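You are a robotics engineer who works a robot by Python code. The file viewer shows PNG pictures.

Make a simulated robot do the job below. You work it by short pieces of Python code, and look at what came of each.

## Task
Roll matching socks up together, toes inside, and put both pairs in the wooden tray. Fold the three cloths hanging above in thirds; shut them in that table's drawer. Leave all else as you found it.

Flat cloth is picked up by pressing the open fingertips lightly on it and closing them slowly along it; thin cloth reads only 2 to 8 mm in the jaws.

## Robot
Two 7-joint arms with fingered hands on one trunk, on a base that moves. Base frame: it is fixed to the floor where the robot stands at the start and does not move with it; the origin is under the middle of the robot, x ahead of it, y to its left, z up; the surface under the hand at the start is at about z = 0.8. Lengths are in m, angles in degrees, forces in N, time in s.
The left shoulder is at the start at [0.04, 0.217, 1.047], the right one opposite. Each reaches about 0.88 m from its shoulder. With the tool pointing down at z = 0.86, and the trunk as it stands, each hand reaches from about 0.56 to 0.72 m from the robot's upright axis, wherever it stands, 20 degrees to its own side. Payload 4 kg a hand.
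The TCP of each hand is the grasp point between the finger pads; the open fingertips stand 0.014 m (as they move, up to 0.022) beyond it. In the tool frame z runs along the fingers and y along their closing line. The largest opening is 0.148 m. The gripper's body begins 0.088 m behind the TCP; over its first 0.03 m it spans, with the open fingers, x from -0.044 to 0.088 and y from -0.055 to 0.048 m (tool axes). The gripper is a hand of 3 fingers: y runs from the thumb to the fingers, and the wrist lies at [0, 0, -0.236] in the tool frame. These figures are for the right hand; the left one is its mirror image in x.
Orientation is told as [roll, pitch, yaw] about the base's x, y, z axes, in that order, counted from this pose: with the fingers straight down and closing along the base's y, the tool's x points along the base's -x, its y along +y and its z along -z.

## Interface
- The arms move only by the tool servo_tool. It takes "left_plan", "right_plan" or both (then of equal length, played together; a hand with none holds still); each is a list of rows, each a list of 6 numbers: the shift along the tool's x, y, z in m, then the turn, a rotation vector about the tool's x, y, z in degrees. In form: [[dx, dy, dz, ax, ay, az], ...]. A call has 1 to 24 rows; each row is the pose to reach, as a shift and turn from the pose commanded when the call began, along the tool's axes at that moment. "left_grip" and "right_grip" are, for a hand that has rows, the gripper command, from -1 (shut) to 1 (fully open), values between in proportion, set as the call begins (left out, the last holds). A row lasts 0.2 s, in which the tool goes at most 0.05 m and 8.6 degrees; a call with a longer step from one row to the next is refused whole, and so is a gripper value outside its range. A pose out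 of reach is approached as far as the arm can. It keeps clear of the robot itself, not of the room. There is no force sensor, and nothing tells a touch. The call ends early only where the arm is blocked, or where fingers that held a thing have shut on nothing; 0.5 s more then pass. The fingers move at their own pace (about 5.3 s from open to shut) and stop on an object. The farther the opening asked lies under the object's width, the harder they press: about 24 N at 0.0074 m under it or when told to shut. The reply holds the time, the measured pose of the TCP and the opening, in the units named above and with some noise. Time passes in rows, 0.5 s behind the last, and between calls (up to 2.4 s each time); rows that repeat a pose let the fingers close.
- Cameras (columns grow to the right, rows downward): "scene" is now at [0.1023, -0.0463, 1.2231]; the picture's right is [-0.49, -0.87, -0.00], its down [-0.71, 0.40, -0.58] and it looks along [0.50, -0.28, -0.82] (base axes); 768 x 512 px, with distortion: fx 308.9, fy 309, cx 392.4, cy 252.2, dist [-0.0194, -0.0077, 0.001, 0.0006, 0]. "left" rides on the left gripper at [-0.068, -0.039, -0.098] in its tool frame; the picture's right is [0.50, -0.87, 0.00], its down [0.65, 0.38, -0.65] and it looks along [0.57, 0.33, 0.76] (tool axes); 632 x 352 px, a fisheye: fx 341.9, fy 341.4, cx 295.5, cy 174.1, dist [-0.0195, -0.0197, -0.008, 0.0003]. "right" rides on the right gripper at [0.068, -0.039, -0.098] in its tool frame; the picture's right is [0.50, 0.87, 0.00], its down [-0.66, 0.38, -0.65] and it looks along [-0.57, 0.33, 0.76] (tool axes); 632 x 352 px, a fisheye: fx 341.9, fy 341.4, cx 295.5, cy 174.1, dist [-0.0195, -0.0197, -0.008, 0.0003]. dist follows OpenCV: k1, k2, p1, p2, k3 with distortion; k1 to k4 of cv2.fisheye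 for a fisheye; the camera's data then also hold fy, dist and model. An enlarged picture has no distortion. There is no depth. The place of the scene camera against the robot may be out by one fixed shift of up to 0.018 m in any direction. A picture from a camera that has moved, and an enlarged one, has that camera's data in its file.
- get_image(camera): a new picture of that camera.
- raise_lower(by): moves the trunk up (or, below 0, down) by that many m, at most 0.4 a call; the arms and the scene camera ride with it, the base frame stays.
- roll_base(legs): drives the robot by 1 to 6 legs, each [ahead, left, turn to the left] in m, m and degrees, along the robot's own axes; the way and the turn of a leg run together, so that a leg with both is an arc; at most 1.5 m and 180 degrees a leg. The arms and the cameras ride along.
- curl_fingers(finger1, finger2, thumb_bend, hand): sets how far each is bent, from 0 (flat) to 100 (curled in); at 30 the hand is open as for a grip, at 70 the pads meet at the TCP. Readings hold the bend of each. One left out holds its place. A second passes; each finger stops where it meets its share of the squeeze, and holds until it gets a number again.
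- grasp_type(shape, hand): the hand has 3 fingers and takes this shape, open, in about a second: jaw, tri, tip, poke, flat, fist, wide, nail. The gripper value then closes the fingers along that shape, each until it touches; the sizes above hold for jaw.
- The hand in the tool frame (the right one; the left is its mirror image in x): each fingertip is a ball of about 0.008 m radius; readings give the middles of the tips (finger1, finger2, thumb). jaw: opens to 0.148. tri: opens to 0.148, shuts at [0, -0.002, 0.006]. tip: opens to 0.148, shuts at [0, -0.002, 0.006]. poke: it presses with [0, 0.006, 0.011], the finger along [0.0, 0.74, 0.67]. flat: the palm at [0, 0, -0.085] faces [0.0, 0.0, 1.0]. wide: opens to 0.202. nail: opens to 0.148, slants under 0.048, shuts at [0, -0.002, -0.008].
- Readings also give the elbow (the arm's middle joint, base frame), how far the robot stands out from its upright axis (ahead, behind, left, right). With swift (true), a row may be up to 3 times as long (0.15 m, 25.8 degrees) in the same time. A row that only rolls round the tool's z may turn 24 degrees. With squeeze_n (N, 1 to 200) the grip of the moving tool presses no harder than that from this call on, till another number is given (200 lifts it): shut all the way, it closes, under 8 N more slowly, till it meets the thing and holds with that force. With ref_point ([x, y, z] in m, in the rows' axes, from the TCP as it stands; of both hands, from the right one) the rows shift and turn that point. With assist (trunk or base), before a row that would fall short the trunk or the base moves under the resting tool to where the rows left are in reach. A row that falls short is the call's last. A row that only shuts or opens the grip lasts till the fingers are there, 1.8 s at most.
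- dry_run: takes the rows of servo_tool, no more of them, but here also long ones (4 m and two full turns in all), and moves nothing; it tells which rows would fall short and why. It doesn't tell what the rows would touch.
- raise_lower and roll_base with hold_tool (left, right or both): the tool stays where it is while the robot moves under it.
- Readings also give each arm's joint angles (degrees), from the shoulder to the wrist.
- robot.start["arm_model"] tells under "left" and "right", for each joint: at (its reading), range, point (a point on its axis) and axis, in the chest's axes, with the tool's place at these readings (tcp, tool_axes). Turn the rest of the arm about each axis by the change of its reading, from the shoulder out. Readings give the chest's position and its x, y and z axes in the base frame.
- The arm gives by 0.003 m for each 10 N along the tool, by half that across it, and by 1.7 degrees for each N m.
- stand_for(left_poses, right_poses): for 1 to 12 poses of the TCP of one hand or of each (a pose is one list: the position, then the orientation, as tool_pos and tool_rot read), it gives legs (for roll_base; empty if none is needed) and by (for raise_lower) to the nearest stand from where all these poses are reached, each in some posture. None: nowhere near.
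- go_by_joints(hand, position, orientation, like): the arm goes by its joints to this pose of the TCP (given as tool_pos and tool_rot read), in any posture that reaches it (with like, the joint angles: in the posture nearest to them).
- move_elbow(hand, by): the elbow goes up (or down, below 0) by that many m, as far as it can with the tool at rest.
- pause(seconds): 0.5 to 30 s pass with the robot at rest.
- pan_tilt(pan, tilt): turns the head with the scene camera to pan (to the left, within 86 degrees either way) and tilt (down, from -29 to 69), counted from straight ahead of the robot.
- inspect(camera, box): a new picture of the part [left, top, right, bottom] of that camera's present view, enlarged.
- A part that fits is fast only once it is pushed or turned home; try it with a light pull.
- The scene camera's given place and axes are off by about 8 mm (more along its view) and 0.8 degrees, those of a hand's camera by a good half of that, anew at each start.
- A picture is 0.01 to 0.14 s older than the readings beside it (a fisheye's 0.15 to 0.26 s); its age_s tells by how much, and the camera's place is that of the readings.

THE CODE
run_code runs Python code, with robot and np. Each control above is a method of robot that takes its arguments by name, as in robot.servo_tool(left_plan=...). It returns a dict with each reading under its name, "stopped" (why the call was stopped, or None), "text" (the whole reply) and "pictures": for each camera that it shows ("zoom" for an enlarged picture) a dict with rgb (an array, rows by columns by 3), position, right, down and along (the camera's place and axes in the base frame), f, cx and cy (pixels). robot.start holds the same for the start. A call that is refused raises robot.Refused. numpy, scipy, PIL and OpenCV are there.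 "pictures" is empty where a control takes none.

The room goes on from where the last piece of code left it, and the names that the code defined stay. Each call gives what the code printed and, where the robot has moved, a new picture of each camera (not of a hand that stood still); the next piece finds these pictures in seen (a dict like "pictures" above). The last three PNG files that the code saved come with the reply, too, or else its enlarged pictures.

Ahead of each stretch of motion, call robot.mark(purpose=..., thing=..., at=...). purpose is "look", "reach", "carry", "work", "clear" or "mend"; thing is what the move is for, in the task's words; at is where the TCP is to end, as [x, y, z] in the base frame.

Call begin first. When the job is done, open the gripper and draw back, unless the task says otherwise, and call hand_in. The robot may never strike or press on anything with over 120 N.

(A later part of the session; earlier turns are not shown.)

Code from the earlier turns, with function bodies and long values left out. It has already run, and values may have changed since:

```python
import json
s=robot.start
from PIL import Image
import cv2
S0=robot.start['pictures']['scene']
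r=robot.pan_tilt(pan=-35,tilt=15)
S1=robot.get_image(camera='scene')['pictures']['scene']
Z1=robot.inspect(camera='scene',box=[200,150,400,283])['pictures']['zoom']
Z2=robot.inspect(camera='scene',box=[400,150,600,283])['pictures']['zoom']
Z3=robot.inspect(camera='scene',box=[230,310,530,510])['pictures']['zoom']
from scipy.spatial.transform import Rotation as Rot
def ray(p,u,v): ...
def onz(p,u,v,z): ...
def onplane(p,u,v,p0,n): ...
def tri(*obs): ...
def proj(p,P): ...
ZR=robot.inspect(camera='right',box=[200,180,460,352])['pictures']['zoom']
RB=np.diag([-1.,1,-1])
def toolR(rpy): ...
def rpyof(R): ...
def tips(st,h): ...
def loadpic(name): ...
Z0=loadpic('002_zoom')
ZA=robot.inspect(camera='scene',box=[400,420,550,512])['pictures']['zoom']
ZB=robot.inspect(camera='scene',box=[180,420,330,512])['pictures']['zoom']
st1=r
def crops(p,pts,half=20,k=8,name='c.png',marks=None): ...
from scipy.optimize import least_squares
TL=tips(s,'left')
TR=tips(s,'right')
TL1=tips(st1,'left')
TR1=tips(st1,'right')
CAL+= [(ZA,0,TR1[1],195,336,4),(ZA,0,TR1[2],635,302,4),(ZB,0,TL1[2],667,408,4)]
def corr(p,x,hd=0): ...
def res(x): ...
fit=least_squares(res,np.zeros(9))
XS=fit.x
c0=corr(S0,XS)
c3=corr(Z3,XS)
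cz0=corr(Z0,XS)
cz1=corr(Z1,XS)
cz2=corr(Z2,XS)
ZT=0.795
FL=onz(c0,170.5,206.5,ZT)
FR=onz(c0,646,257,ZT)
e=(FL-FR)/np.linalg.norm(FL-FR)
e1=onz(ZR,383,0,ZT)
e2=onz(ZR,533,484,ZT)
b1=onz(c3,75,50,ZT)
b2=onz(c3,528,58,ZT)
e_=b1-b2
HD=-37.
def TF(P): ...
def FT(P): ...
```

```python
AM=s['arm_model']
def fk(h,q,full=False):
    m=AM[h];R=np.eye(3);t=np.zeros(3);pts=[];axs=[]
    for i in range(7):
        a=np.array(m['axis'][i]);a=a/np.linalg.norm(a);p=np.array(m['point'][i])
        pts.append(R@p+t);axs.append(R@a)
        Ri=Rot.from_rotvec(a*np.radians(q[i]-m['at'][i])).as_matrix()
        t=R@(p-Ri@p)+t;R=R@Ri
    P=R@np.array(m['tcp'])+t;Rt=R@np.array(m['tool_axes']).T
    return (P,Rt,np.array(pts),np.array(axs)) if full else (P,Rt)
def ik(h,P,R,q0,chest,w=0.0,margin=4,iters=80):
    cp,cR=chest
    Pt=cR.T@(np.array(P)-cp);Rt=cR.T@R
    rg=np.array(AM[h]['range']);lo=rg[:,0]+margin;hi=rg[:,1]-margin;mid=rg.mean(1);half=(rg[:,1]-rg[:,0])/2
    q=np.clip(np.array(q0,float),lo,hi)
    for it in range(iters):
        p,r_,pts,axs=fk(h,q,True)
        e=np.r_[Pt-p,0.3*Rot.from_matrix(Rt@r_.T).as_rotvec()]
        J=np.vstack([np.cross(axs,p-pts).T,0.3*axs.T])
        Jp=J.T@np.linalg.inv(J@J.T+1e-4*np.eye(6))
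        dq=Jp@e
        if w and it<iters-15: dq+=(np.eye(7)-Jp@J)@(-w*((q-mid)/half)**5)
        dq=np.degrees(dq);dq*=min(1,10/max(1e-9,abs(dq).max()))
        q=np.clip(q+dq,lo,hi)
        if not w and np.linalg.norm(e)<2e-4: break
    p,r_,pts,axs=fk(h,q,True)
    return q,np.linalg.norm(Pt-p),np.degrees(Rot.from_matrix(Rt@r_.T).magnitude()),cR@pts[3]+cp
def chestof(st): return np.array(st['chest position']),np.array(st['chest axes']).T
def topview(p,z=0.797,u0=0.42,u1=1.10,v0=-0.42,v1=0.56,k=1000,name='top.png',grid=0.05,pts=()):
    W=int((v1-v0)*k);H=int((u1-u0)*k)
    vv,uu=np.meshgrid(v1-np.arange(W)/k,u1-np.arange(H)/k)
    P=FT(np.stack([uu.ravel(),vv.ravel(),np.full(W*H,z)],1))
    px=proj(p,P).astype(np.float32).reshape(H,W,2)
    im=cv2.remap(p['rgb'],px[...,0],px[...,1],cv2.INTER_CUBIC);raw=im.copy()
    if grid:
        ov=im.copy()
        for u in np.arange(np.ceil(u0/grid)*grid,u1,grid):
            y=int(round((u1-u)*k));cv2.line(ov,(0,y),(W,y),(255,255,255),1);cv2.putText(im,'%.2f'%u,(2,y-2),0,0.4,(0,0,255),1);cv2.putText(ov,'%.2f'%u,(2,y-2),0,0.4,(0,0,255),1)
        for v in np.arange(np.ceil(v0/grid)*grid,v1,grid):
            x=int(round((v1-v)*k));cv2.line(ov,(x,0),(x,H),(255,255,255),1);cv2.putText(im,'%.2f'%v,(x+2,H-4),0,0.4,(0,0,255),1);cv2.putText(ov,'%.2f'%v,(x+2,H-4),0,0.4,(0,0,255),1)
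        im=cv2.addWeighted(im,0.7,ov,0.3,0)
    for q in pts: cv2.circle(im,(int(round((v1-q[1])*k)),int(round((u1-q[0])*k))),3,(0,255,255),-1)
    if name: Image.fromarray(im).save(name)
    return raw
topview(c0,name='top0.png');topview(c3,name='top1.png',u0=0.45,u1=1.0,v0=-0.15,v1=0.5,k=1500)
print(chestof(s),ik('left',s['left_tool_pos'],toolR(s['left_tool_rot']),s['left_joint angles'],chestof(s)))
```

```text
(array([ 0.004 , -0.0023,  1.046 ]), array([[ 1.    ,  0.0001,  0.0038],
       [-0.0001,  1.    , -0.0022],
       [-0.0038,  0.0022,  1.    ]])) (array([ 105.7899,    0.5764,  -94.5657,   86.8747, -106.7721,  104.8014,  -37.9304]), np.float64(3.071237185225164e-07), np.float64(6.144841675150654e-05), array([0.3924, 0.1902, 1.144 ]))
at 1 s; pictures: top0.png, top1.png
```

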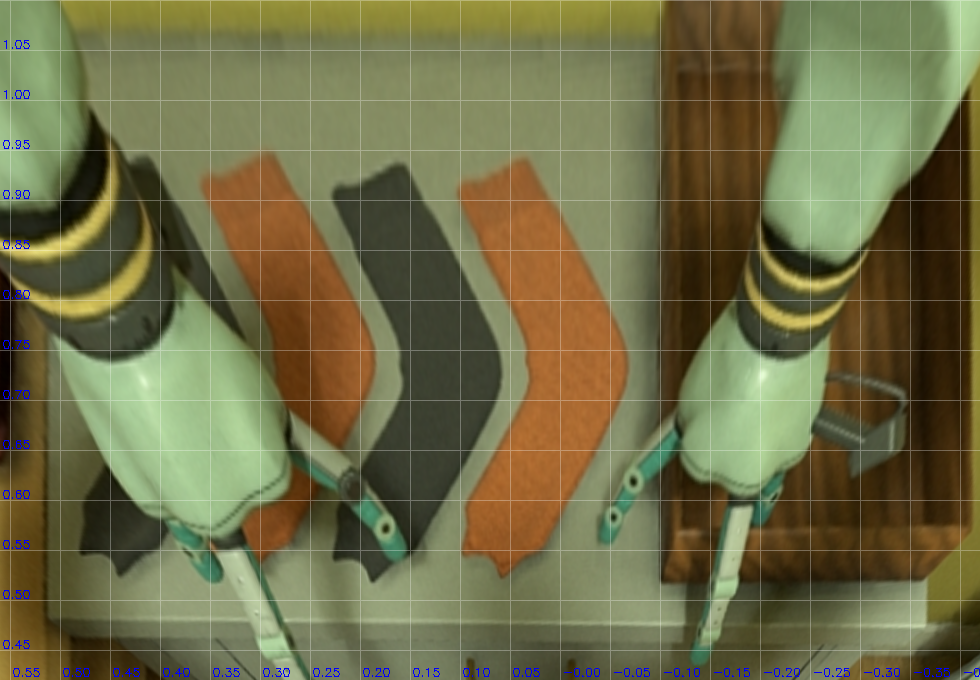

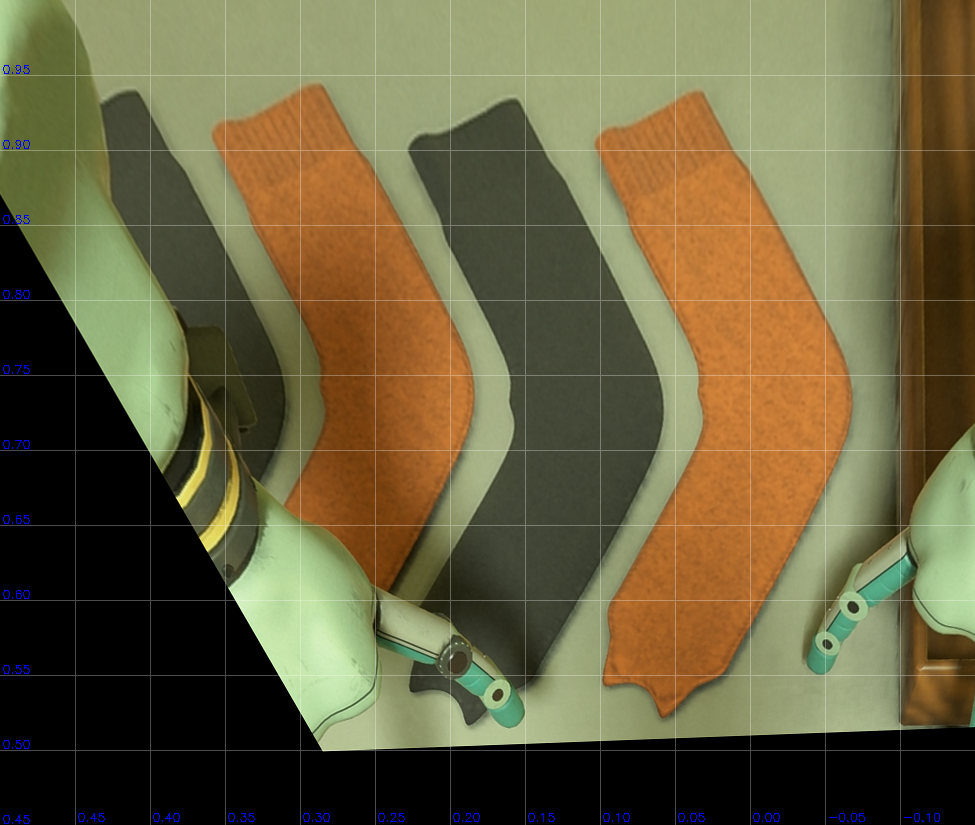

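```python
def Rg(hd,tilt=0,lean=0):
    """tool rotation (base frame). hd: heading of tool y (thumb->fingers) in table frame. tilt>0: wrist moves toward tool +y. lean>0: wrist moves toward tool +x"""
    R=Rot.from_euler('z',hd+HD-90,degrees=True).as_matrix()@RB
    return R@Rot.from_euler('x',tilt,degrees=True).as_matrix()@Rot.from_euler('y',-lean,degrees=True).as_matrix()
print(TF(-Rg(0,30)[:,2]),TF(Rg(0)[:,1]),TF(Rg(0)[:,0]),TF(-Rg(0,0,30)[:,2]))
def stand(u,v,hd,dz): 
    return FT([u,v,1.046+dz]),Rot.from_euler('z',hd+HD,degrees=True).as_matrix()
def seq(h,poses,ch,q0=None,w=0.1,show=True):
    q=np.array(q0 if q0 is not None else s[h+'_joint angles'])
    for nm,P,R in poses:
        q,e,a,el=ik(h,FT(P),R,q,ch,w=w)
        if show: print('  %-10s'%nm,np.round(q).astype(int),'%.3f %.1f'%(e,a),np.round(TF(el),2))
    return q
for ch in (stand(0.16,0.12,37,0.12),stand(0.16,0.12,25,0.12)):
  print('stand')
  for hd in (27,-153):
    print('right',hd);seq('right',[('mid',[0.7,-0.05,0.9],Rg(127+(hd-127)/2 if hd==27 else 167)),('cuffB',[0.89,0.05,0.815],Rg(hd)),('cuffA',[0.895,0.305,0.82],Rg(hd))],ch)
  for hd in (-27,153):
    print('left',hd);seq('left',[('mid',[0.5,0.1,0.9],Rg(127+(hd-127)/2)),('toeB',[0.575,0.055,0.815],Rg(hd)),('toeA',[0.58,0.305,0.82],Rg(hd))],ch)
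  print('roll right')
  seq('right',[('mid',[0.7,0.1,0.9],Rg(50)),('t0',[0.55,0.32,0.815],Rg(-27,-30)),('t1',[0.6,0.3,0.83],Rg(-27,60)),('h0',[0.7,0.25,0.815],Rg(0,-30)),('h1',[0.78,0.25,0.83],Rg(0,60)),('c0',[0.8,0.27,0.815],Rg(27,-30)),('c1',[0.9,0.31,0.83],Rg(27,60))],ch)
```

```text
[ 0.5   -0.     0.866] [ 1. -0.  0.] [0. 1. 0.] [0.    0.5   0.866]
stand
right 27
  mid        [ -20  103    2  119 -110   80  148] 0.000 0.0 [ 0.58 -0.28  1.24]
  cuffB      [-62 143   5  63 -35  52 159] 0.101 10.4 [ 0.67 -0.04  1.28]
  cuffA      [-62 143  19  48 -40  61 168] 0.268 26.7 [ 0.67 -0.03  1.28]
right -153
  mid        [ -21  114   -6  119 -100   64   63] 0.000 0.0 [ 0.58 -0.25  1.29]
  cuffB      [-62 143   8  63 -40  53 -18] 0.107 10.2 [ 0.67 -0.04  1.28]
  cuffA      [-62 143  32  47 -55  67  -2] 0.276 29.2 [ 0.66 -0.03  1.29]
left -27
  mid        [  92  -19  -98   93 -118   97  -80] 0.047 5.6 [0.41 0.4  1.18]
  toeB       [  78  -19 -103   67 -126   97 -168] 0.160 17.4 [0.41 0.4  1.09]
  toeA       [  97  -10 -124   80  -93   68 -168] 0.000 11.2 [0.39 0.46 1.2 ]
left 153
  mid        [  92  -19  -98   93 -118   98   10] 0.047 5.5 [0.41 0.4  1.18]
  toeB       [  74  -19  -99   67 -135  103    6] 0.158 15.0 [0.4  0.39 1.07]
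  toeA       [  86   -5 -107   80 -116   87   -4] 0.000 0.0 [0.38 0.48 1.13]
roll right
  mid        [ -62  119   55  115 -113   86  168] 0.053 25.9 [ 0.65 -0.16  1.25]
  t0         [ -62  143   86  134 -160  160  168] 0.350 93.8 [ 0.65 -0.02  1.31]
  t1         [ -62  143  124  112 -160  160  168] 0.491 123.7 [ 0.65 -0.03  1.33]
  h0         [ -62  143   88  136 -160  160  168] 0.325 72.8 [ 0.65 -0.02  1.31]
  h1         [-62 143  29  25 -64 152 138] 0.353 43.2 [ 0.66 -0.03  1.29]
  c0         [-62 143  30 101  60 -42 121] 0.128 13.7 [ 0.66 -0.03  1.29]
  c1         [ -61  143  134    6  160 -160  143] 0.506 88.4 [ 0.64 -0.04  1.33]
stand
right 27
  mid        [-47 129  19 111 -90  59 150] 0.000 0.0 [ 0.57 -0.23  1.31]
  cuffB      [-62 143  23  55 -50  60 162] 0.188 20.6 [ 0.62 -0.13  1.28]
  cuffA      [-62 143  21  54 -39  53 168] 0.363 32.6 [ 0.62 -0.13  1.28]
right -153
  mid        [-47 129  18 111 -90  58  60] 0.000 0.0 [ 0.57 -0.23  1.31]
  cuffB      [-62 143  25  55 -53  61 -17] 0.191 20.3 [ 0.62 -0.13  1.29]
  cuffA      [-62 143  41  49 -62  65   3] 0.369 38.3 [ 0.62 -0.13  1.29]
left -27
  mid        [  98  -15 -103  100 -111   89  -68] 0.000 0.0 [0.46 0.37 1.21]
  toeB       [  82  -19 -105   71 -120   92 -162] 0.057 5.7 [0.46 0.34 1.11]
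  toeA       [  96    6 -120   92 -104   71 -168] 0.000 0.2 [0.43 0.5  1.19]
left 153
  mid        [  97  -15 -102  100 -112   90   22] 0.000 0.0 [0.46 0.37 1.2 ]
  toeB       [  79  -19 -101   71 -126   96   16] 0.053 5.2 [0.46 0.34 1.1 ]
  toeA       [  88    9 -108   92 -118   85    7] 0.000 0.0 [0.42 0.51 1.14]
roll right
  mid        [-57 143  29 105 -80  52 168] 0.029 17.4 [ 0.61 -0.13  1.31]
  t0         [ -62  143   90  135 -160  160  168] 0.406 84.0 [ 0.61 -0.12  1.31]
  t1         [ -62  143  122  105 -159  160  168] 0.515 110.5 [ 0.61 -0.13  1.33]
  h0         [ -62  143   95  134 -160  160  168] 0.377 60.3 [ 0.61 -0.12  1.32]
  h1         [-62 143  38  27 -64 145 146] 0.411 50.2 [ 0.62 -0.13  1.29]
  c0         [-62 143  40  97  64 -44 114] 0.229 23.8 [ 0.62 -0.13  1.29]
  c1         [ -62  143  143    6  160 -160  164] 0.588 106.3 [ 0.6  -0.14  1.33]
at 1 s; pictures: none, as the robot has not moved
```

```python
import time
_A={h:(np.array(AM[h]['axis'])/np.linalg.norm(AM[h]['axis'],axis=1)[:,None],np.array(AM[h]['point']),np.array(AM[h]['at']),np.array(AM[h]['tcp']),np.array(AM[h]['tool_axes']).T) for h in AM}
def _rod(a,t):
    K=np.array([[0,-a[2],a[1]],[a[2],0,-a[0]],[-a[1],a[0],0]]);return np.eye(3)+np.sin(t)*K+(1-np.cos(t))*K@K
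def fk(h,q,full=False):
    A,Pp,at,tcp,ta=_A[h];R=np.eye(3);t=np.zeros(3);pts=np.zeros((7,3));axs=np.zeros((7,3))
    for i in range(7):
        pts[i]=R@Pp[i]+t;axs[i]=R@A[i];Ri=_rod(A[i],np.radians(q[i]-at[i]));t=R@(Pp[i]-Ri@Pp[i])+t;R=R@Ri
    return (R@tcp+t,R@ta,pts,axs) if full else (R@tcp+t,R@ta)
def marg(h,q):
    rg=np.array(AM[h]['range']);return np.minimum(q-rg[:,0],rg[:,1]-q).min()
def multi(h,P,R,ch,n=16,seed=0):
    rs=np.random.RandomState(seed);rg=np.array(AM[h]['range']);out=[]
    for i in range(n):
        q0=rs.uniform(rg[:,0]*0.8,rg[:,1]*0.8);q0[0]=rs.uniform(30,130);q0[1]=rs.uniform(0,70);q0[3]=80
        q,e,a,el=ik(h,P,R,q0,ch,w=0.1,iters=60)
        if e<0.002 and a<1: out.append((marg(h,q),q,el))
    out.sort(key=lambda x:-x[0]);u=[]
    for o in out:
        if all(abs(o[1]-k[1]).max()>40 for k in u):u.append(o)
    return u
t=time.time()
ch=stand(0.16,0.12,25,0.12)
for nm,P,R in [('cuffB',[0.89,0.05,0.815],Rg(-153)),('cuffA',[0.895,0.305,0.82],Rg(-153)),('t0',[0.55,0.32,0.815],Rg(-27,-30)),('t1',[0.6,0.3,0.83],Rg(-27,60)),('c1',[0.9,0.31,0.83],Rg(27,60))]:
    print(nm)
    for m,q,el in multi('right',FT(P),R,ch): print('  ',round(m),np.round(q),np.round(TF(el),2))
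print(time.time()-t)
```

```text
cuffB
   36 [  78.   31.  -89.   38. -121.   95.  -23.] [ 0.64 -0.07  1.1 ]
   30 [  66.   26.  -41.   38.   86. -115. -142.] [ 0.63 -0.05  1.05]
   22 [ 84.  -1. 107.  38.  54.  89. -65.] [0.62 0.08 1.12]
   17 [  62.   11.   14.   39.   37. -126. -155.] [0.61 0.01 1.03]
   5 [  92.   25. -142.   38.  -66.   74.  -22.] [ 0.65 -0.04  1.16]
   5 [ 84.  -1. 108.  39. -74. -88. 167.] [0.62 0.08 1.12]
cuffA
t0
   15 [  76.   -3. -102.   94.  112. -136. -157.] [0.58 0.14 1.07]
   15 [  90.   -8. -118.   94. -139.  109.  -56.] [0.57 0.16 1.15]
t1
   34 [  64.   19.  -77.   51.  -87.  108. -138.] [ 0.61 -0.    1.02]
   27 [  52.   12.  -40.   51. -132.  133. -145.] [0.58 0.02 0.96]
   14 [  56.   15.  -54.   52.  150. -122.  124.] [0.59 0.01 0.98]
   11 [  84.   13. -136.   52. -152.  -92.   80.] [0.63 0.04 1.11]
c1
1.0054399967193604
at 1 s; pictures: none, as the robot has not moved
```

```python
def seq2(h,poses,ch,q0=None,w=0.1,show=False):
    q=np.array(q0 if q0 is not None else s[h+'_joint angles']);worst=99;out=[]
    for nm,P,R in poses:
        q,e,a,el=ik(h,FT(P),R,q,ch,w=w,iters=50,margin=2)
        m=marg(h,q) if e<0.002 and a<1 else -(e*1000+a)
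        out.append(round(m))
        if show: print('  %-10s'%nm,np.round(q).astype(int),'%.3f %.1f'%(e,a),np.round(TF(el),2))
    return out
def LP(sg):
  o=0 if sg>0 else 180
  return [('mid',[0.7,0.25,0.9],Rg(127+(27+o-127)/2)),('cuffA',[0.895,0.305,0.815],Rg(27+o)),('cuffB',[0.89,0.05,0.82],Rg(27+o)),
   ('t0',[0.55,0.07,0.815],Rg(-27+o,-25*sg)),('t1',[0.6,0.04,0.83],Rg(-27+o,50*sg)),('h0',[0.7,0.0,0.815],Rg(o,-25*sg)),('h1',[0.78,0.0,0.83],Rg(o,50*sg)),('c0',[0.8,0.01,0.815],Rg(27+o,-25*sg)),('c1',[0.9,0.06,0.83],Rg(27+o,50*sg)),('tray',[0.68,-0.22,0.85],Rg(o))]
RP=[('mid',[0.55,0.0,0.9],Rg(140)),('toeA',[0.58,0.305,0.815],Rg(153)),('toeB',[0.575,0.055,0.815],Rg(153)),('toeKA',[0.58,0.43,0.815],Rg(153))]
for v in (0.05,0.18):
 for hd in (0,-15,-30):
  for dz in (0.05,0.15):
    ch=stand(0.17,v,hd,dz)
    print(v,hd,dz,seq2('left',LP(1),ch),seq2('left',LP(-1),ch),seq2('right',RP,ch,q0=[80,20,-90,80,-110,95,20]))
```

```text
0.05 0 0.05 [41, -45, -58, -1132, -221, 26, -142, -1146, -563, -237] [44, -37, -59, 8, -55, 26, -127, -446, -179, -228] [24, -76, 36, -324]
0.05 0 0.15 [41, -56, -72, -1100, -445, -957, -954, -1487, -275, -249] [44, -48, -72, -21, -50, -465, -153, 11, -171, -249] [25, -99, 35, -360]
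0.05 -15 0.05 [38, -1, -13, -44, -27, 27, -103, 27, -127, -585] [38, 28, -13, -43, 25, 24, -87, -430, -144, -242] [30, -231, 20, -425]
0.05 -15 0.15 [39, -15, -24, -70, -32, 18, -121, -1244, -341, -13] [39, -6, -25, -621, -105, -442, -105, 28, -135, -147] [29, -256, 19, -460]
0.05 -30 0.05 [27, 15, 36, -128, -8, 18, -92, 24, -96, -992] [27, 48, 45, -126, 29, 17, -33, -419, -101, 30] [14, -343, 4, -508]
0.05 -30 0.15 [27, 17, 36, -49, -11, 8, -84, 24, -107, -920] [27, 49, 41, -51, 28, 7, -60, -427, -113, 28] [13, -368, 3, -547]
0.18 0 0.05 [41, -42, -107, -1135, -248, -953, -1210, -1375, -1421, -1327] [42, -42, -109, -825, -229, -500, -163, -239, -182, -417] [17, 17, 24, -66]
0.18 0 0.15 [41, -54, -123, -1121, -898, -544, -217, -175, -201, -381] [41, -55, -125, -806, -1209, -1267, -1386, -1343, -1482, -1345] [17, 16, 30, -88]
0.18 -15 0.05 [43, 11, -52, -1117, -207, 23, -128, 13, -142, -215] [43, 25, -53, -678, -161, -430, -138, 13, -141, -216] [29, -14, 37, -223]
0.18 -15 0.15 [41, -7, -66, -1092, -578, -565, -144, 8, -152, -224] [43, -8, -67, 3, -30, 19, -131, 8, -152, -222] [30, -24, 37, -247]
0.18 -30 0.05 [29, 30, -7, -1121, -214, 25, -91, 27, -107, -51] [29, 46, -7, -112, -99, 23, -77, 26, -108, -61] [32, -161, 22, -336]
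0.18 -30 0.15 [30, 31, -19, -15, -31, 23, -106, 25, -119, -52] [30, 50, -18, -547, -46, -447, -100, -492, -134, -57] [31, -175, 21, -361]
at 1 s; pictures: none, as the robot has not moved
```

```python
ST=dict(st1)
def upd(r,show=True):
    global ST
    ST=r
    if show: brief()
    return r
def brief():
    r=ST
    print('t',r['time_s'],'stopped',r['stopped'],'base',np.round(TF([r['robot x, y, heading'][0],r['robot x, y, heading'][1],0])[:2],3),round(r['robot x, y, heading'][2]-HD,1),'chest z',r['chest position'][2])
    for h in('left','right'):
        print(' ',h,np.round(TF(r[h+'_tool_pos']),4),r[h+'_tool_rot'],'gap',r[h+'_finger_gap'],r[h+'_bend'],'q',np.round(r[h+'_joint angles']).astype(int),'el',np.round(TF(r[h+'_elbow']),2))
def cam(p): return corr(p,XS,ST['robot x, y, heading'][2])
def snap(): return cam(robot.get_image(camera='scene')['pictures']['scene'])
def zoom(box): return cam(robot.inspect(camera='scene',box=[int(b) for b in box])['pictures']['zoom'])
robot.mark(purpose='reach',thing='orange sock',at=[0.332,-0.401,0.931])
upd(robot.raise_lower(by=0.10))
Y1=zoom([200,180,400,313]);Y2=zoom([400,180,600,313])
print('stool foot',TF(onz(c0,455,331,0)),'legs',TF(onz(c0,297,340,0)),TF(onz(c0,499,370,0)))
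print('wood handle',[TF(onz(c0,u,v,0.72)) for u,v in[(120,348),(74,423)]])
```

```text
t 3.3 stopped None base [-0.002 -0.001] 36.9 chest z 1.1456
  left [0.4053 0.1996 0.9982] [0.0, 0.4, -0.1] gap 0.1478 [30.0, 30.0, 30.0] q [ 106    1  -94   88 -107  105  -37] el [0.2  0.39 1.25]
  right [ 0.5063 -0.12    0.9286] [-0.1, 0.3, -0.1] gap 0.1478 [30.0, 30.0, 30.0] q [-20 120   2 129 -97  68 113] el [ 0.42 -0.35  1.31]
stool foot [ 0.6343 -0.1643  0.    ] legs [0.5102 0.4722 0.    ] [ 0.4988 -0.335   0.    ]
wood handle [array([0.2258, 0.5023, 0.72  ]), array([0.1089, 0.5037, 0.72  ])]
at 3 s; pictures: scene, right, left, 015_zoom.png, 016_zoom.png
```

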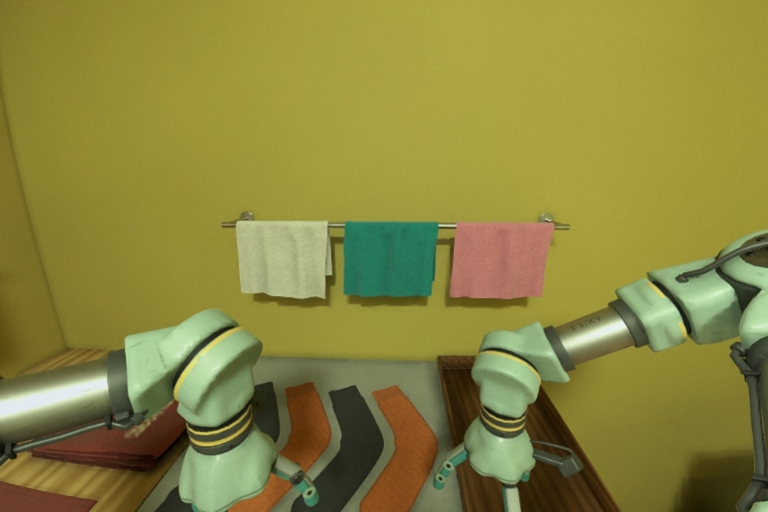

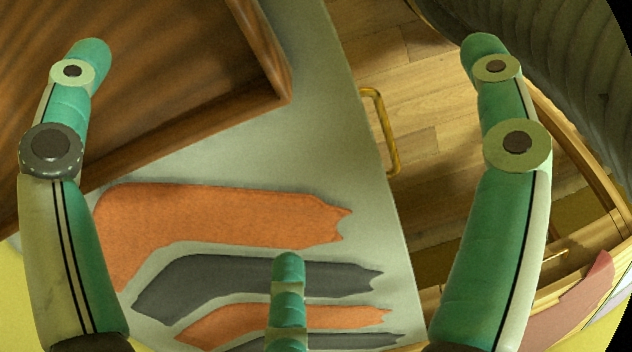

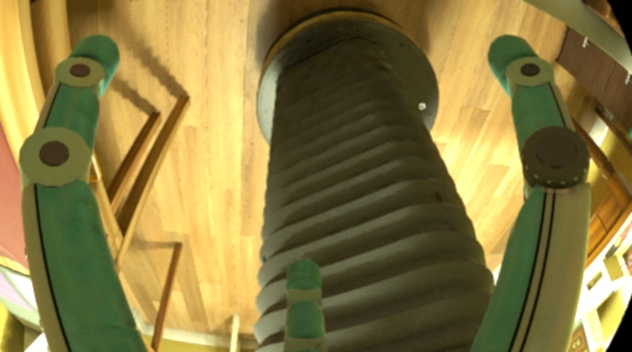

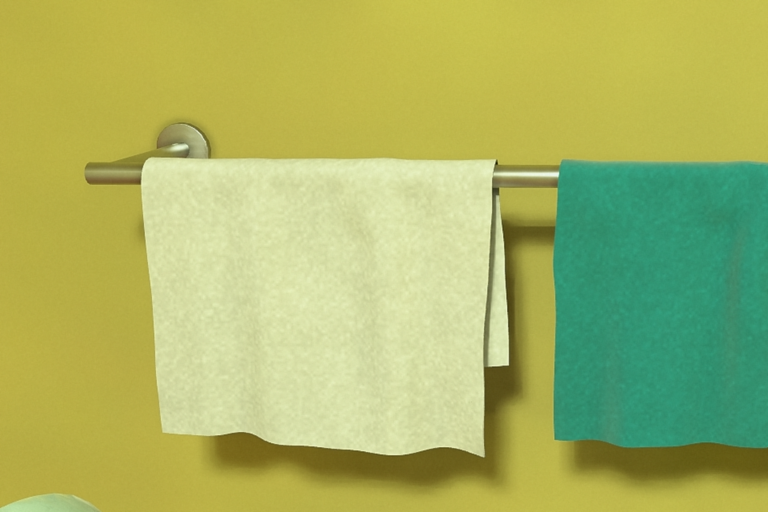

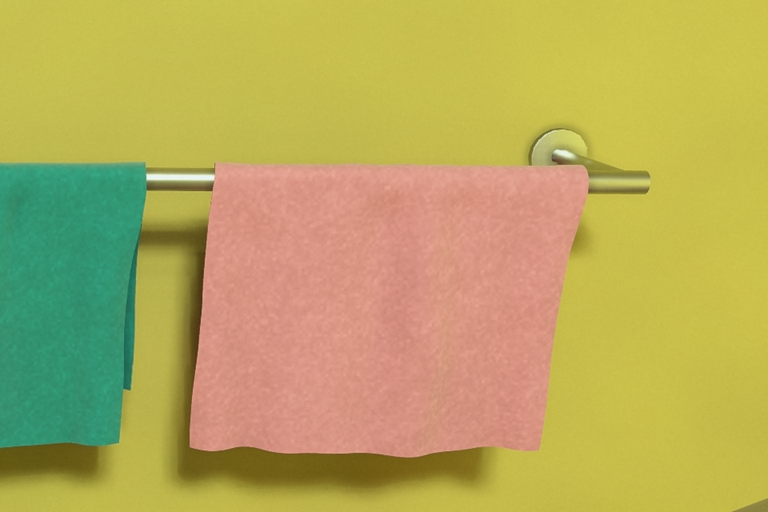

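```python
for nm,a,b in [('railL',(cz1,66,142),(Y1,86,173)),('railR',(cz2,672,143),(Y2,650,182)),('w tr',(cz1,488,126),(Y1,497,160)),('w bl',(cz1,146,415),(Y1,162,432)),('w br',(cz1,478,438),(Y1,485,457)),('w back',(cz1,502,345),(Y1,509,365)),('g tl',(cz1,553,126),(Y1,560,160)),('g bl',(cz1,549,421),(Y1,554,439)),('g br',(cz2,124,422),(Y2,119,443)),('g back',(cz2,136,368),(Y2,131,390)),('p tl',(cz2,223,126),(Y2,215,163)),('p bl',(cz2,197,428),(Y2,190,447)),('p br',(cz2,557,427),(Y2,539,450)),('discL',(cz1,167,107),(Y1,183,123)),('discR',(cz2,577,107),(Y2,559,128))]:
    x,e=tri(a,b);print(nm,TF(x),e)
ZR2=robot.inspect(camera='right',box=[230,170,460,352])['pictures']['zoom']
print({k:(v if k!='rgb' else v.shape) for k,v in ZR2.items()})
```

```text
railL [0.9446 0.4992 1.2712] [0.0002, 0.0002]
railR [ 0.9366 -0.4033  1.2701] [0.0005, 0.0005]
w tr [0.9445 0.211  1.2813] [0.0004, 0.0004]
w bl [0.9379 0.4659 1.082 ] [0.0001, 0.0001]
w br [0.9273 0.2264 1.0704] [0.0002, 0.0002]
w back [0.9531 0.2122 1.1309] [0.0, 0.0]
g tl [0.9462 0.1679 1.2811] [0.0004, 0.0004]
g bl [0.9409 0.179  1.0792] [0.0002, 0.0002]
g br [ 0.9312 -0.0597  1.0833] [0.0004, 0.0004]
g back [ 0.9438 -0.0681  1.1184] [0.0003, 0.0003]
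p tl [ 0.9413 -0.1188  1.281 ] [0.0004, 0.0004]
p bl [ 0.9429 -0.1115  1.0761] [0.0005, 0.0005]
p br [ 0.9282 -0.3499  1.0832] [0.0006, 0.0006]
discL [1.0527 0.4831 1.2926] [0.0005, 0.0005]
discR [ 1.0527 -0.3932  1.2909] [0.0009, 0.0009]
{'position': array([ 0.2646, -0.44  ,  1.027 ]), 'right': array([-0.4976,  0.8674,  0.0007]), 'down': array([0.6603, 0.3783, 0.6488]), 'along': array([ 0.5624,  0.3234, -0.761 ]), 'f': 777.7, 'cx': 168.0, 'cy': 69.7, 'age_s': 0.228, 'rgb': (632, 632, 3)}
at 3 s; pictures: 018_zoom.png
```

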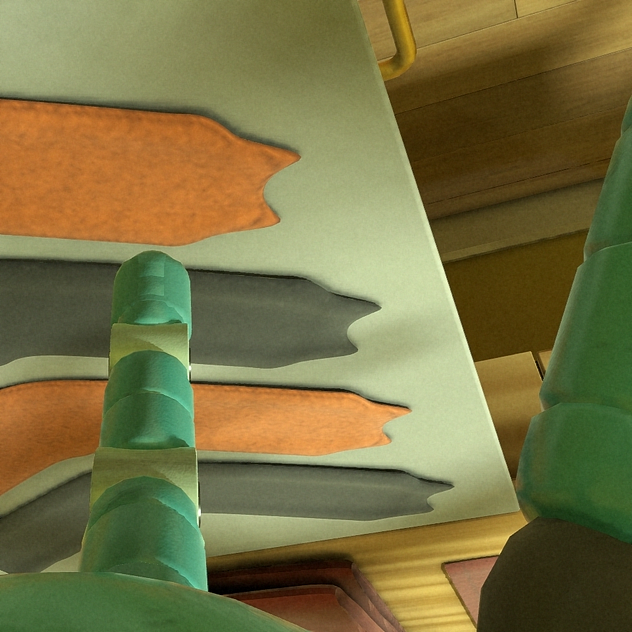

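```python
ch=stand(0.2,0.17,37,0.10)
for hd in (27,-153,-60,117):
    print(hd)
    for m,q,el in multi('right',FT([0.883,0.30,0.82]),Rg(hd),ch,n=30):
        q0=np.array(ST['right_joint angles']);path=np.array([fk('right',q0+(q-q0)*t)[0] for t in np.linspace(0,1,11)])
        print('  ',round(m),np.round(q),np.round(TF(el),2),'dev',np.abs(path-np.linspace(path[0],path[-1],11)).max(0))
print(seq2('left',[('toe',[0.584,0.304,0.82],Rg(153))],ch,q0=ST['left_joint angles'],show=True))
ch=stand(0.2,-0.08,37,0.10)
print(seq2('left',[('toe',[0.578,0.051,0.82],Rg(153))],ch,q0=ST['left_joint angles'],show=True))
```

```text
27
   52 [  77.   32.  -80.   54.  112. -104.   64.] [0.71 0.08 1.08] dev [0.1377 0.234  0.1256]
   30 [  61.   22.  -31.   54.   88. -134.   69.] [0.68 0.11 1.  ] dev [0.1474 0.3386 0.2409]
   21 [  60.   -2.   28.   54.   28. -140.   42.] [0.62 0.22 0.99] dev [0.1387 0.4573 0.4087]
   18 [ 62.  -5.  37.  54.  93. 135. 113.] [0.62 0.23 1.  ] dev [0.2796 0.3738 0.4498]
   12 [ 94. -11. 123.  54. -91. -79.  -5.] [0.62 0.27 1.15] dev [0.4379 0.5572 0.6427]
   11 [  71.  -12.   63.   54.  -21. -118.   14.] [0.61 0.27 1.04] dev [0.1556 0.51   0.5077]
   9 [ 86. -14. 102.  54.  58.  92. 123.] [0.61 0.28 1.12] dev [0.4335 0.3993 0.5259]
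-153
   52 [  74.   31.  -74.   54.  109. -108. -115.] [0.71 0.08 1.07] dev [0.1393 0.2491 0.1401]
   48 [  84.   32.  -99.   54. -115.   93.    4.] [0.72 0.08 1.11] dev [0.076  0.1226 0.123 ]
   20 [  59.    2.   18.   54.   42. -144. -130.] [0.63 0.2  0.98] dev [0.1441 0.4396 0.3792]
   19 [ 62.  -4.  35.  54.  95. 137. -67.] [0.62 0.23 1.  ] dev [0.2751 0.3742 0.4481]
   9 [ 86. -14. 104.  54.  57.  91. -57.] [0.61 0.28 1.12] dev [0.4366 0.4    0.5272]
-60
   48 [  84.   32.  -97.   54. -116.   94.  -89.] [0.72 0.08 1.11] dev [0.075  0.1244 0.1215]
   23 [ 81.  32. -90.  54. 117. -98. 149.] [0.72 0.08 1.1 ] dev [0.1344 0.2114 0.1045]
   20 [  58.   15.  -12.   54.  144.  143. -138.] [0.66 0.14 0.99] dev [0.1589 0.3958 0.4344]
   16 [  64.   -7.   43.   54.    6. -132.  116.] [0.61 0.24 1.01] dev [0.1385 0.481  0.4515]
   13 [  94.  -10.  125.   54.   43.   78. -142.] [0.62 0.27 1.16] dev [0.5015 0.4111 0.5601]
   10 [ 89. -13. 112.  54. -78. -86.  83.] [0.62 0.28 1.13] dev [0.3817 0.5532 0.6213]
117
   52 [  73.   31.  -69.   54.  107. -110.  -24.] [0.71 0.08 1.06] dev [0.1399 0.2584 0.1496]
   44 [  86.   31. -103.   54. -111.   91.   95.] [0.72 0.08 1.12] dev [0.0785 0.1187 0.1269]
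   18 [ 62.  -5.  36.  54.  94. 136.  23.] [0.62 0.23 1.  ] dev [0.2776 0.374  0.449 ]
   18 [  63.   -5.   38.   54.   13. -135.  -57.] [0.62 0.24 1.  ] dev [0.1379 0.4738 0.4378]
   11 [ 92. -12. 118.  54.  48.  82.  38.] [0.62 0.28 1.14] dev [0.479  0.4077 0.5452]
   10 [  72.  -13.   68.   54.  -28. -115.  -79.] [0.61 0.27 1.05] dev [0.1773 0.5173 0.5207]
   4 [  99.   24. -143.   54.  -68.   69.   95.] [0.71 0.12 1.18] dev [0.1138 0.072  0.167 ]
  toe        [  88   -7 -105   91 -118   89    8] 0.000 0.0 [0.43 0.52 1.13]
[16]
  toe        [  88   -7 -106   92 -118   89    9] 0.000 0.0 [0.43 0.27 1.13]
[16]
at 3 s; pictures: none, as the robot has not moved
```

```python
Pb=FT([0.82,0.28,0.935])-np.array([0.262,0.015,0])
R_=Rg(117);ch=chestof(ST)
q,e,a,el=ik('right',Pb,R_,[86,31,-103,54,-111,91,95],ch);print(q,e,a,el)
q0=np.array(ST['right_joint angles']);print(np.array([fk('right',q0+(q-q0)*t)[0] for t in np.linspace(0,1,7)])+ch[0])
robot.mark(purpose='reach',thing='orange sock',at=list(FT([0.82,0.28,0.935])))
upd(robot.go_by_joints(hand='right',position=list(Pb),orientation=list(rpyof(R_)),like=list(q)))
```

```text
[ 100.5347   41.7457 -103.6503   82.6154 -113.0067  101.8929  107.8623] 3.625535704828419e-07 7.255148778986275e-05 [ 0.3289 -0.4382  1.1927]
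[[ 0.3294 -0.399   0.9334]
 [ 0.3307 -0.4527  0.9167]
 [ 0.3458 -0.4528  0.8746]
 [ 0.3869 -0.4092  0.839 ]
 [ 0.4434 -0.3484  0.8332]
 [ 0.5034 -0.3006  0.8642]
 [ 0.5623 -0.2853  0.9379]]
t 8.4 stopped None base [-0.002 -0.001] 36.9 chest z 1.145
  left [0.405  0.1999 0.9993] [0.0, 0.3, -0.1] gap 0.1478 [30.0, 30.0, 30.0] q [ 106    1  -94   88 -107  105  -37] el [0.2  0.39 1.25]
  right [0.6211 0.1107 0.9335] [0.1, 0.1, -9.9] gap 0.148 [30.0, 30.0, 30.0] q [ 100   42 -101   84 -115  104  108] el [ 0.53 -0.16  1.19]
at 8 s; pictures: scene, right
```

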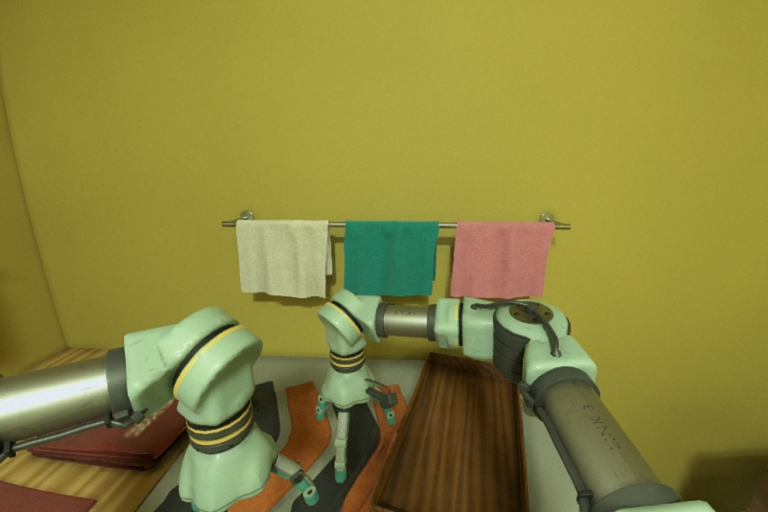

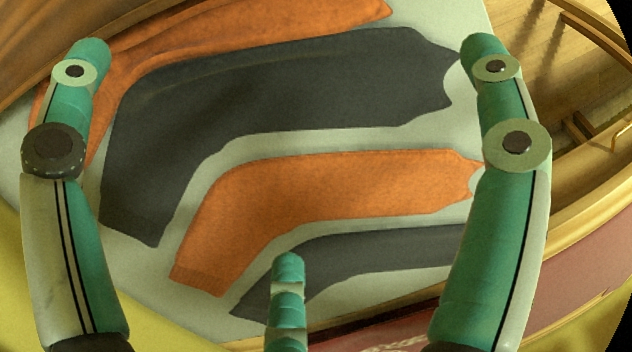

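```python
robot.mark(purpose='look',thing='wooden tray',at=ST['right_tool_pos'])
upd(robot.pan_tilt(pan=-35,tilt=48))
c=snap();topview(c,name='top0.png');topview(c,z=0.84,name='top1.png')
z=zoom([300,120,600,320])
Image.fromarray(z['rgb']).save('z.png')
```

```text
t 9.8 stopped None base [-0.002 -0.001] 36.9 chest z 1.145
  left [0.405  0.2    0.9992] [0.0, 0.3, -0.1] gap 0.1478 [30.0, 30.0, 30.0] q [ 106    1  -94   88 -107  105  -37] el [0.2  0.39 1.25]
  right [0.6212 0.1105 0.9336] [0.1, -0.1, -9.9] gap 0.148 [30.0, 30.0, 30.0] q [ 100   42 -101   84 -115  104  108] el [ 0.53 -0.16  1.19]
at 10 s; pictures: scene, top0.png, top1.png, z.png
```

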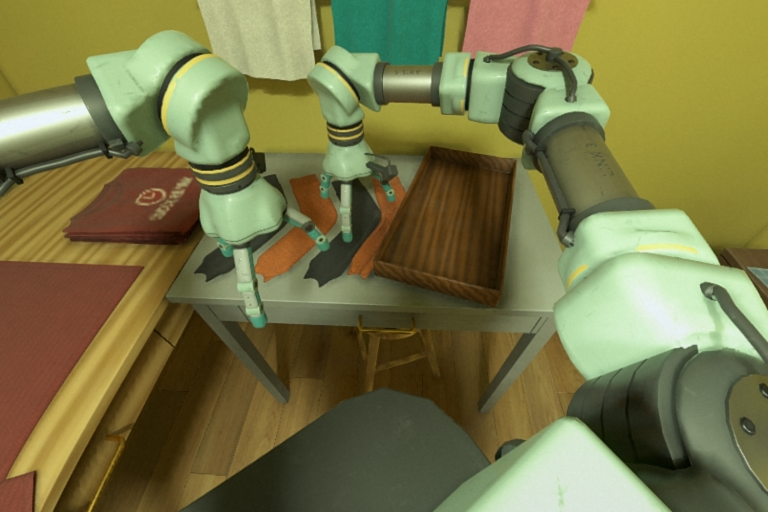

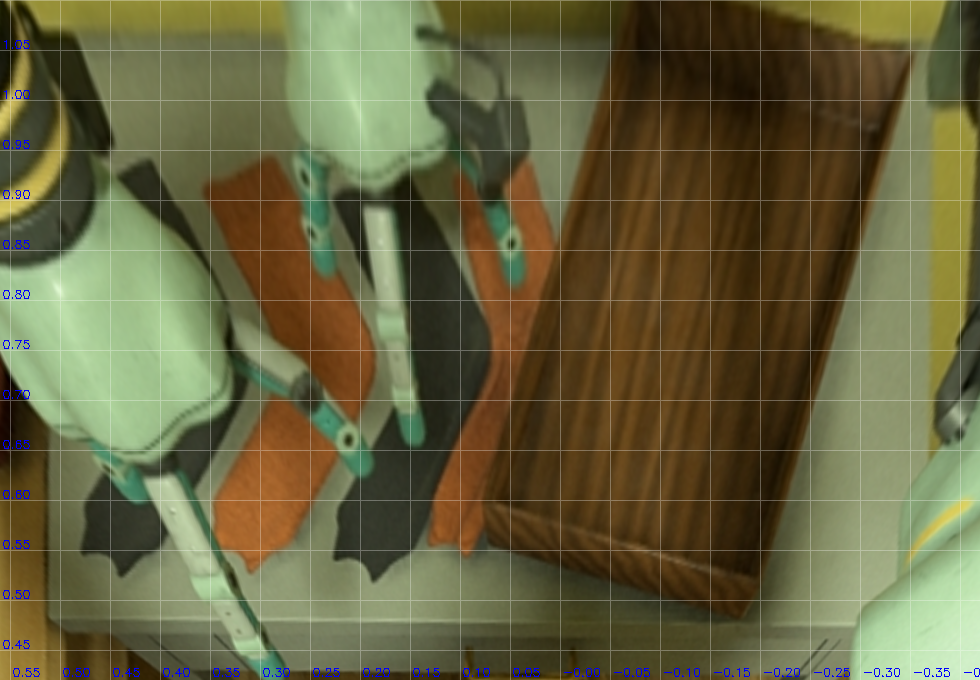

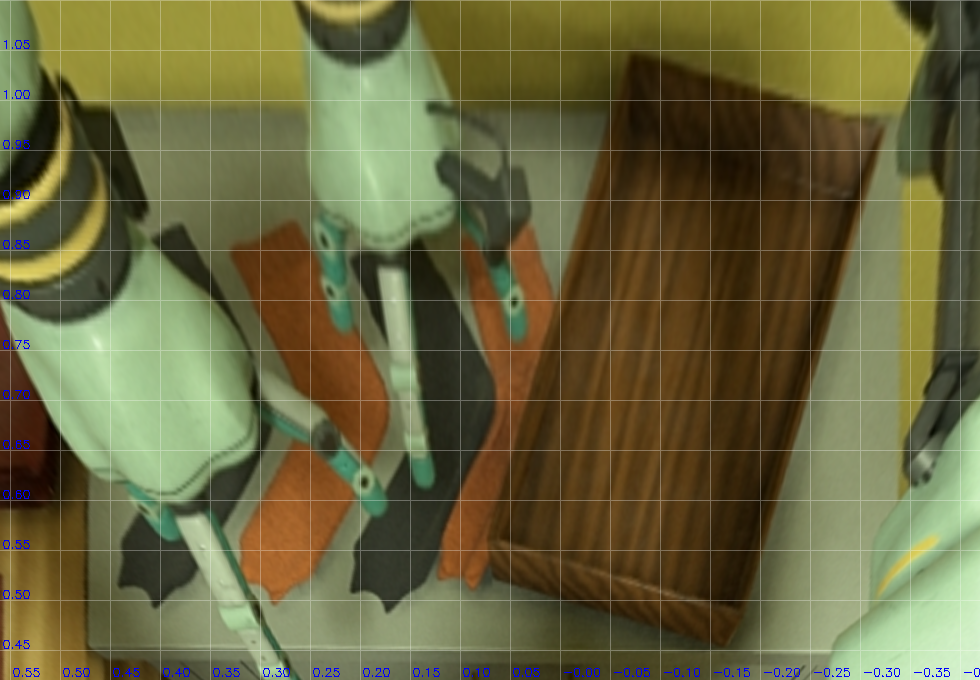

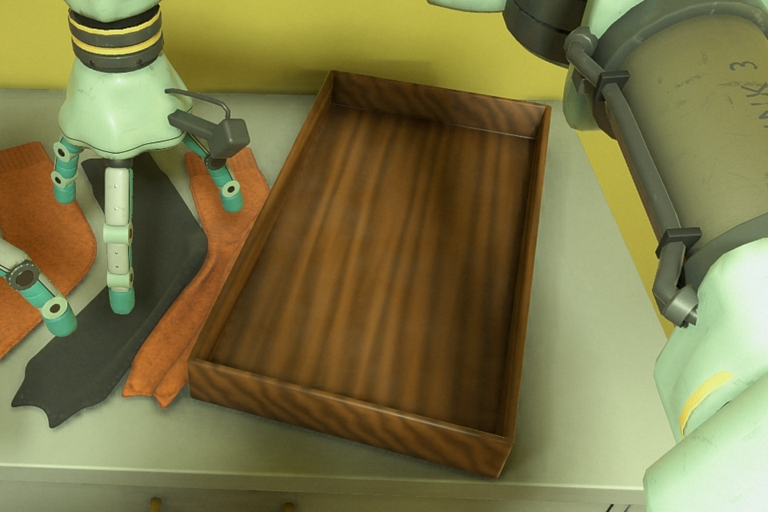

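```python
def height(p,b,t):
    B=onz(p,*b,ZT);zs=np.linspace(ZT,ZT+0.15,301);px=proj(p,np.c_[np.tile(B[:2],(301,1)),zs]);return TF(B),zs[np.argmin(np.linalg.norm(px-t,axis=1))]
print(height(z,(190,398),(190,360)),height(z,(499,478),(514,441)))
for zz in (0.85,0.86):
    print(zz,'now',[np.round(TF(onz(z,u,v,zz))[:2],3) for u,v in[(189,360),(514,441),(552,106),(330,70)]])
    print(zz,'old',[np.round(TF(onz(c0,u,v,zz))[:2],3) for u,v in[(493,204),(653,218),(481,70)]],TF(onz(c3,532,41,zz)))
CMD={}
def sync(hs=('left','right')):
    for h in hs: CMD[h]=(np.array(ST[h+'_tool_pos']),toolR(ST[h+'_tool_rot']))
sync()
def interp(P0,R0,wps,step=0.04,ang=7.5):
    """wps: list of (P table frame, R or None[, n rows]) -> list of absolute base-frame poses"""
    out=[];P=P0;R=R0
    for w in wps:
        P1=FT(w[0]) if w[0] is not None else P;R1=w[1] if len(w)>1 and w[1] is not None else R
        rv=Rot.from_matrix(R.T@R1).as_rotvec()
        n=max(1,int(np.ceil(np.linalg.norm(P1-P)/step-1e-6)),int(np.ceil(np.degrees(np.linalg.norm(rv))/ang-1e-6)),w[2] if len(w)>2 else 1)
        for i in range(1,n+1): out.append((P+(P1-P)*i/n,R@Rot.from_rotvec(rv*i/n).as_matrix()))
        P,R=P1,R1
    return out
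def rows(h,poses):
    P0,R0=CMD[h]
    return [[float(x) for x in np.r_[R0.T@(P-P0),np.degrees(Rot.from_matrix(R0.T@R).as_rotvec())]] for P,R in poses]
def dry(**kw):
    a={h+'_plan':rows(h,[(FT(w[0]),w[1]) for w in wps]) for h,wps in kw.items()}
    t=robot.dry_run(**a)['text'];print(t[:900]);return t
def go(left=None,right=None,lg=None,rg=None,step=0.04,ang=7.5,show=True,**kw):
    PL={h:interp(*CMD[h],w,step,ang) for h,w in(('left',left),('right',right)) if w}
    n=max(len(p) for p in PL.values())
    for h in PL: PL[h]+=[PL[h][-1]]*(n-len(PL[h]))
    k=int(np.ceil(n/24));m=int(np.ceil(n/k))
    for i in range(0,n,m):
        a={h+'_plan':rows(h,PL[h][i:i+m]) for h in PL}
        if i==0:
            if lg is not None: a['left_grip']=float(lg)
            if rg is not None: a['right_grip']=float(rg)
        r=robot.servo_tool(**a,**kw);upd(r,False)
        for h in PL: CMD[h]=PL[h][i:i+m][-1]
        err={h:np.array(r[h+'_tool_pos'])-CMD[h][0] for h in PL}
        if r['stopped'] or max(np.linalg.norm(e) for e in err.values())>0.012:
            print('STOP',r['stopped'],err,r['text'][:400]);sync(list(PL));brief();raise RuntimeError('stopped')
    if show: brief();print('  err',{h:np.round(TF(e),4) for h,e in err.items()})
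    return r
def G(gap): return gap/0.148*2-1
dry(right=[([0.63,-0.12,0.93],Rg(134)),([0.63,-0.14,0.84],Rg(134)),([0.66,-0.29,0.84],Rg(150)),([0.66,-0.27,0.95],Rg(150))])
```

```text
(array([0.5547, 0.0713, 0.795 ]), np.float64(0.8455)) (array([ 0.4818, -0.1839,  0.795 ]), np.float64(0.8455))
0.85 now [array([0.551, 0.069]), array([ 0.479, -0.181]), array([ 0.953, -0.321]), array([ 1.028, -0.068])]
0.85 old [array([ 0.512, -0.095]), array([ 0.516, -0.357]), array([ 1.012, -0.093])] [ 1.0104 -0.093   0.85  ]
0.86 now [array([0.543, 0.068]), array([ 0.472, -0.177]), array([ 0.937, -0.314]), array([ 1.01 , -0.066])]
0.86 old [array([ 0.501, -0.092]), array([ 0.505, -0.347]), array([ 0.988, -0.09 ])] [ 0.9916 -0.0906  0.86  ]
every row is in reach
right fingertips at the last pose, as now bent (base frame): [[0.281, -0.602, 0.946], [0.412, -0.546, 0.946], [0.395, -0.687, 0.946]]
at 10 s; pictures: scene
```

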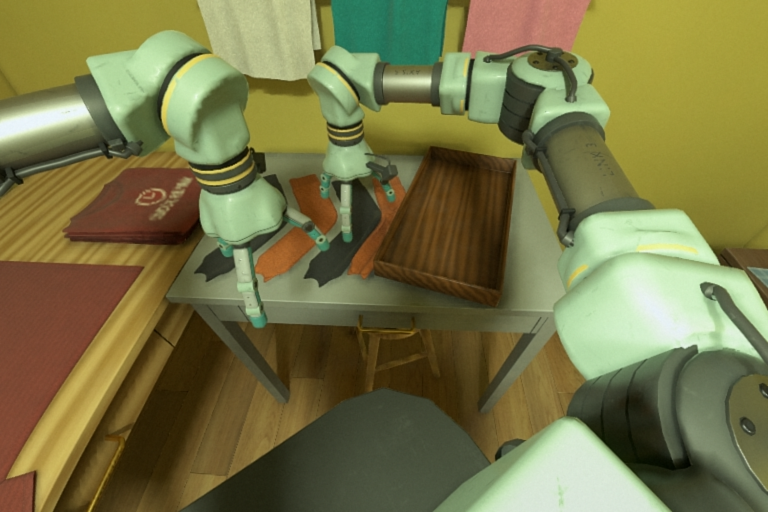

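```python
A=np.array([0.6285,-0.1644]);B=np.array([0.655,-0.292]);th=np.radians(16.3)
def r2(t): return np.array([[np.cos(t),-np.sin(t)],[np.sin(t),np.cos(t)]])
pole=np.linalg.solve(np.eye(2)-r2(th),B-r2(th)@A);print(pole)
arc=[(list(pole+r2(th*f)@(A-pole))+[0.832],Rg(133.7+16.3*f),2) for f in np.linspace(0,1,7)]
robot.mark(purpose='mend',thing='wooden tray',at=list(FT([0.655,-0.292,0.832])))
go(right=[([0.632,-0.10,0.905],Rg(131)),([0.6355,-0.14,0.875],Rg(133.7)),([0.6355,-0.14,0.832],None,2)]+arc+[([0.655,-0.277,0.85],None),([0.655,-0.25,0.90],None),([0.65,-0.20,0.93],Rg(140))])
c=snap();topview(c,name='top0.png')
```

```text
[ 1.0872 -0.1357]
t 17.7 stopped None base [-0.002 -0.001] 36.9 chest z 1.1465
  left [0.4048 0.1995 0.9993] [0.0, 0.3, -0.1] gap 0.1478 [30.0, 30.0, 30.0] q [ 106    1  -94   88 -107  105  -37] el [0.2  0.39 1.25]
  right [ 0.6479 -0.2008  0.9323] [0.1, 0.1, 12.9] gap 0.1471 [30.0, 30.0, 30.0] q [ 107   83 -104   95 -124  112   52] el [ 0.44 -0.39  1.16]
  err {'right': array([-0.0021, -0.0008,  0.0023])}
at 18 s; pictures: scene, right, top0.png
```

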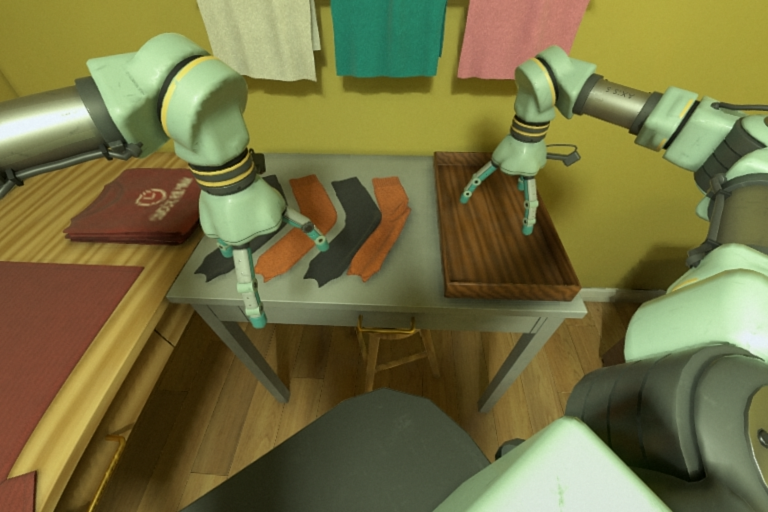

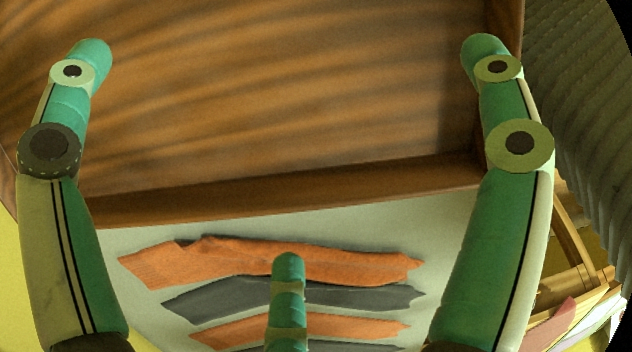

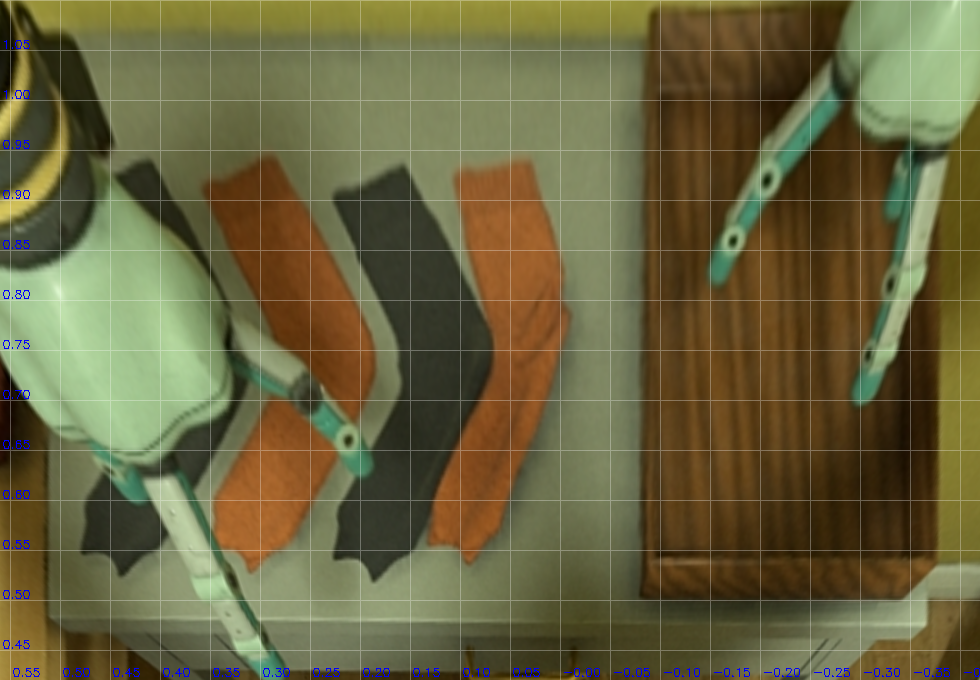

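```python
z=zoom([290,160,470,290]);topview(z,name='top1.png',u0=0.48,u1=1.0,v0=-0.1,v1=0.3,k=1800)
Image.fromarray(z['rgb']).save('z.png')
zr=robot.inspect(camera='right',box=[100,190,440,352])['pictures']['zoom'];Image.fromarray(zr['rgb']).save('zr.png')
```

```text
at 18 s; pictures: top1.png, z.png, zr.png
```

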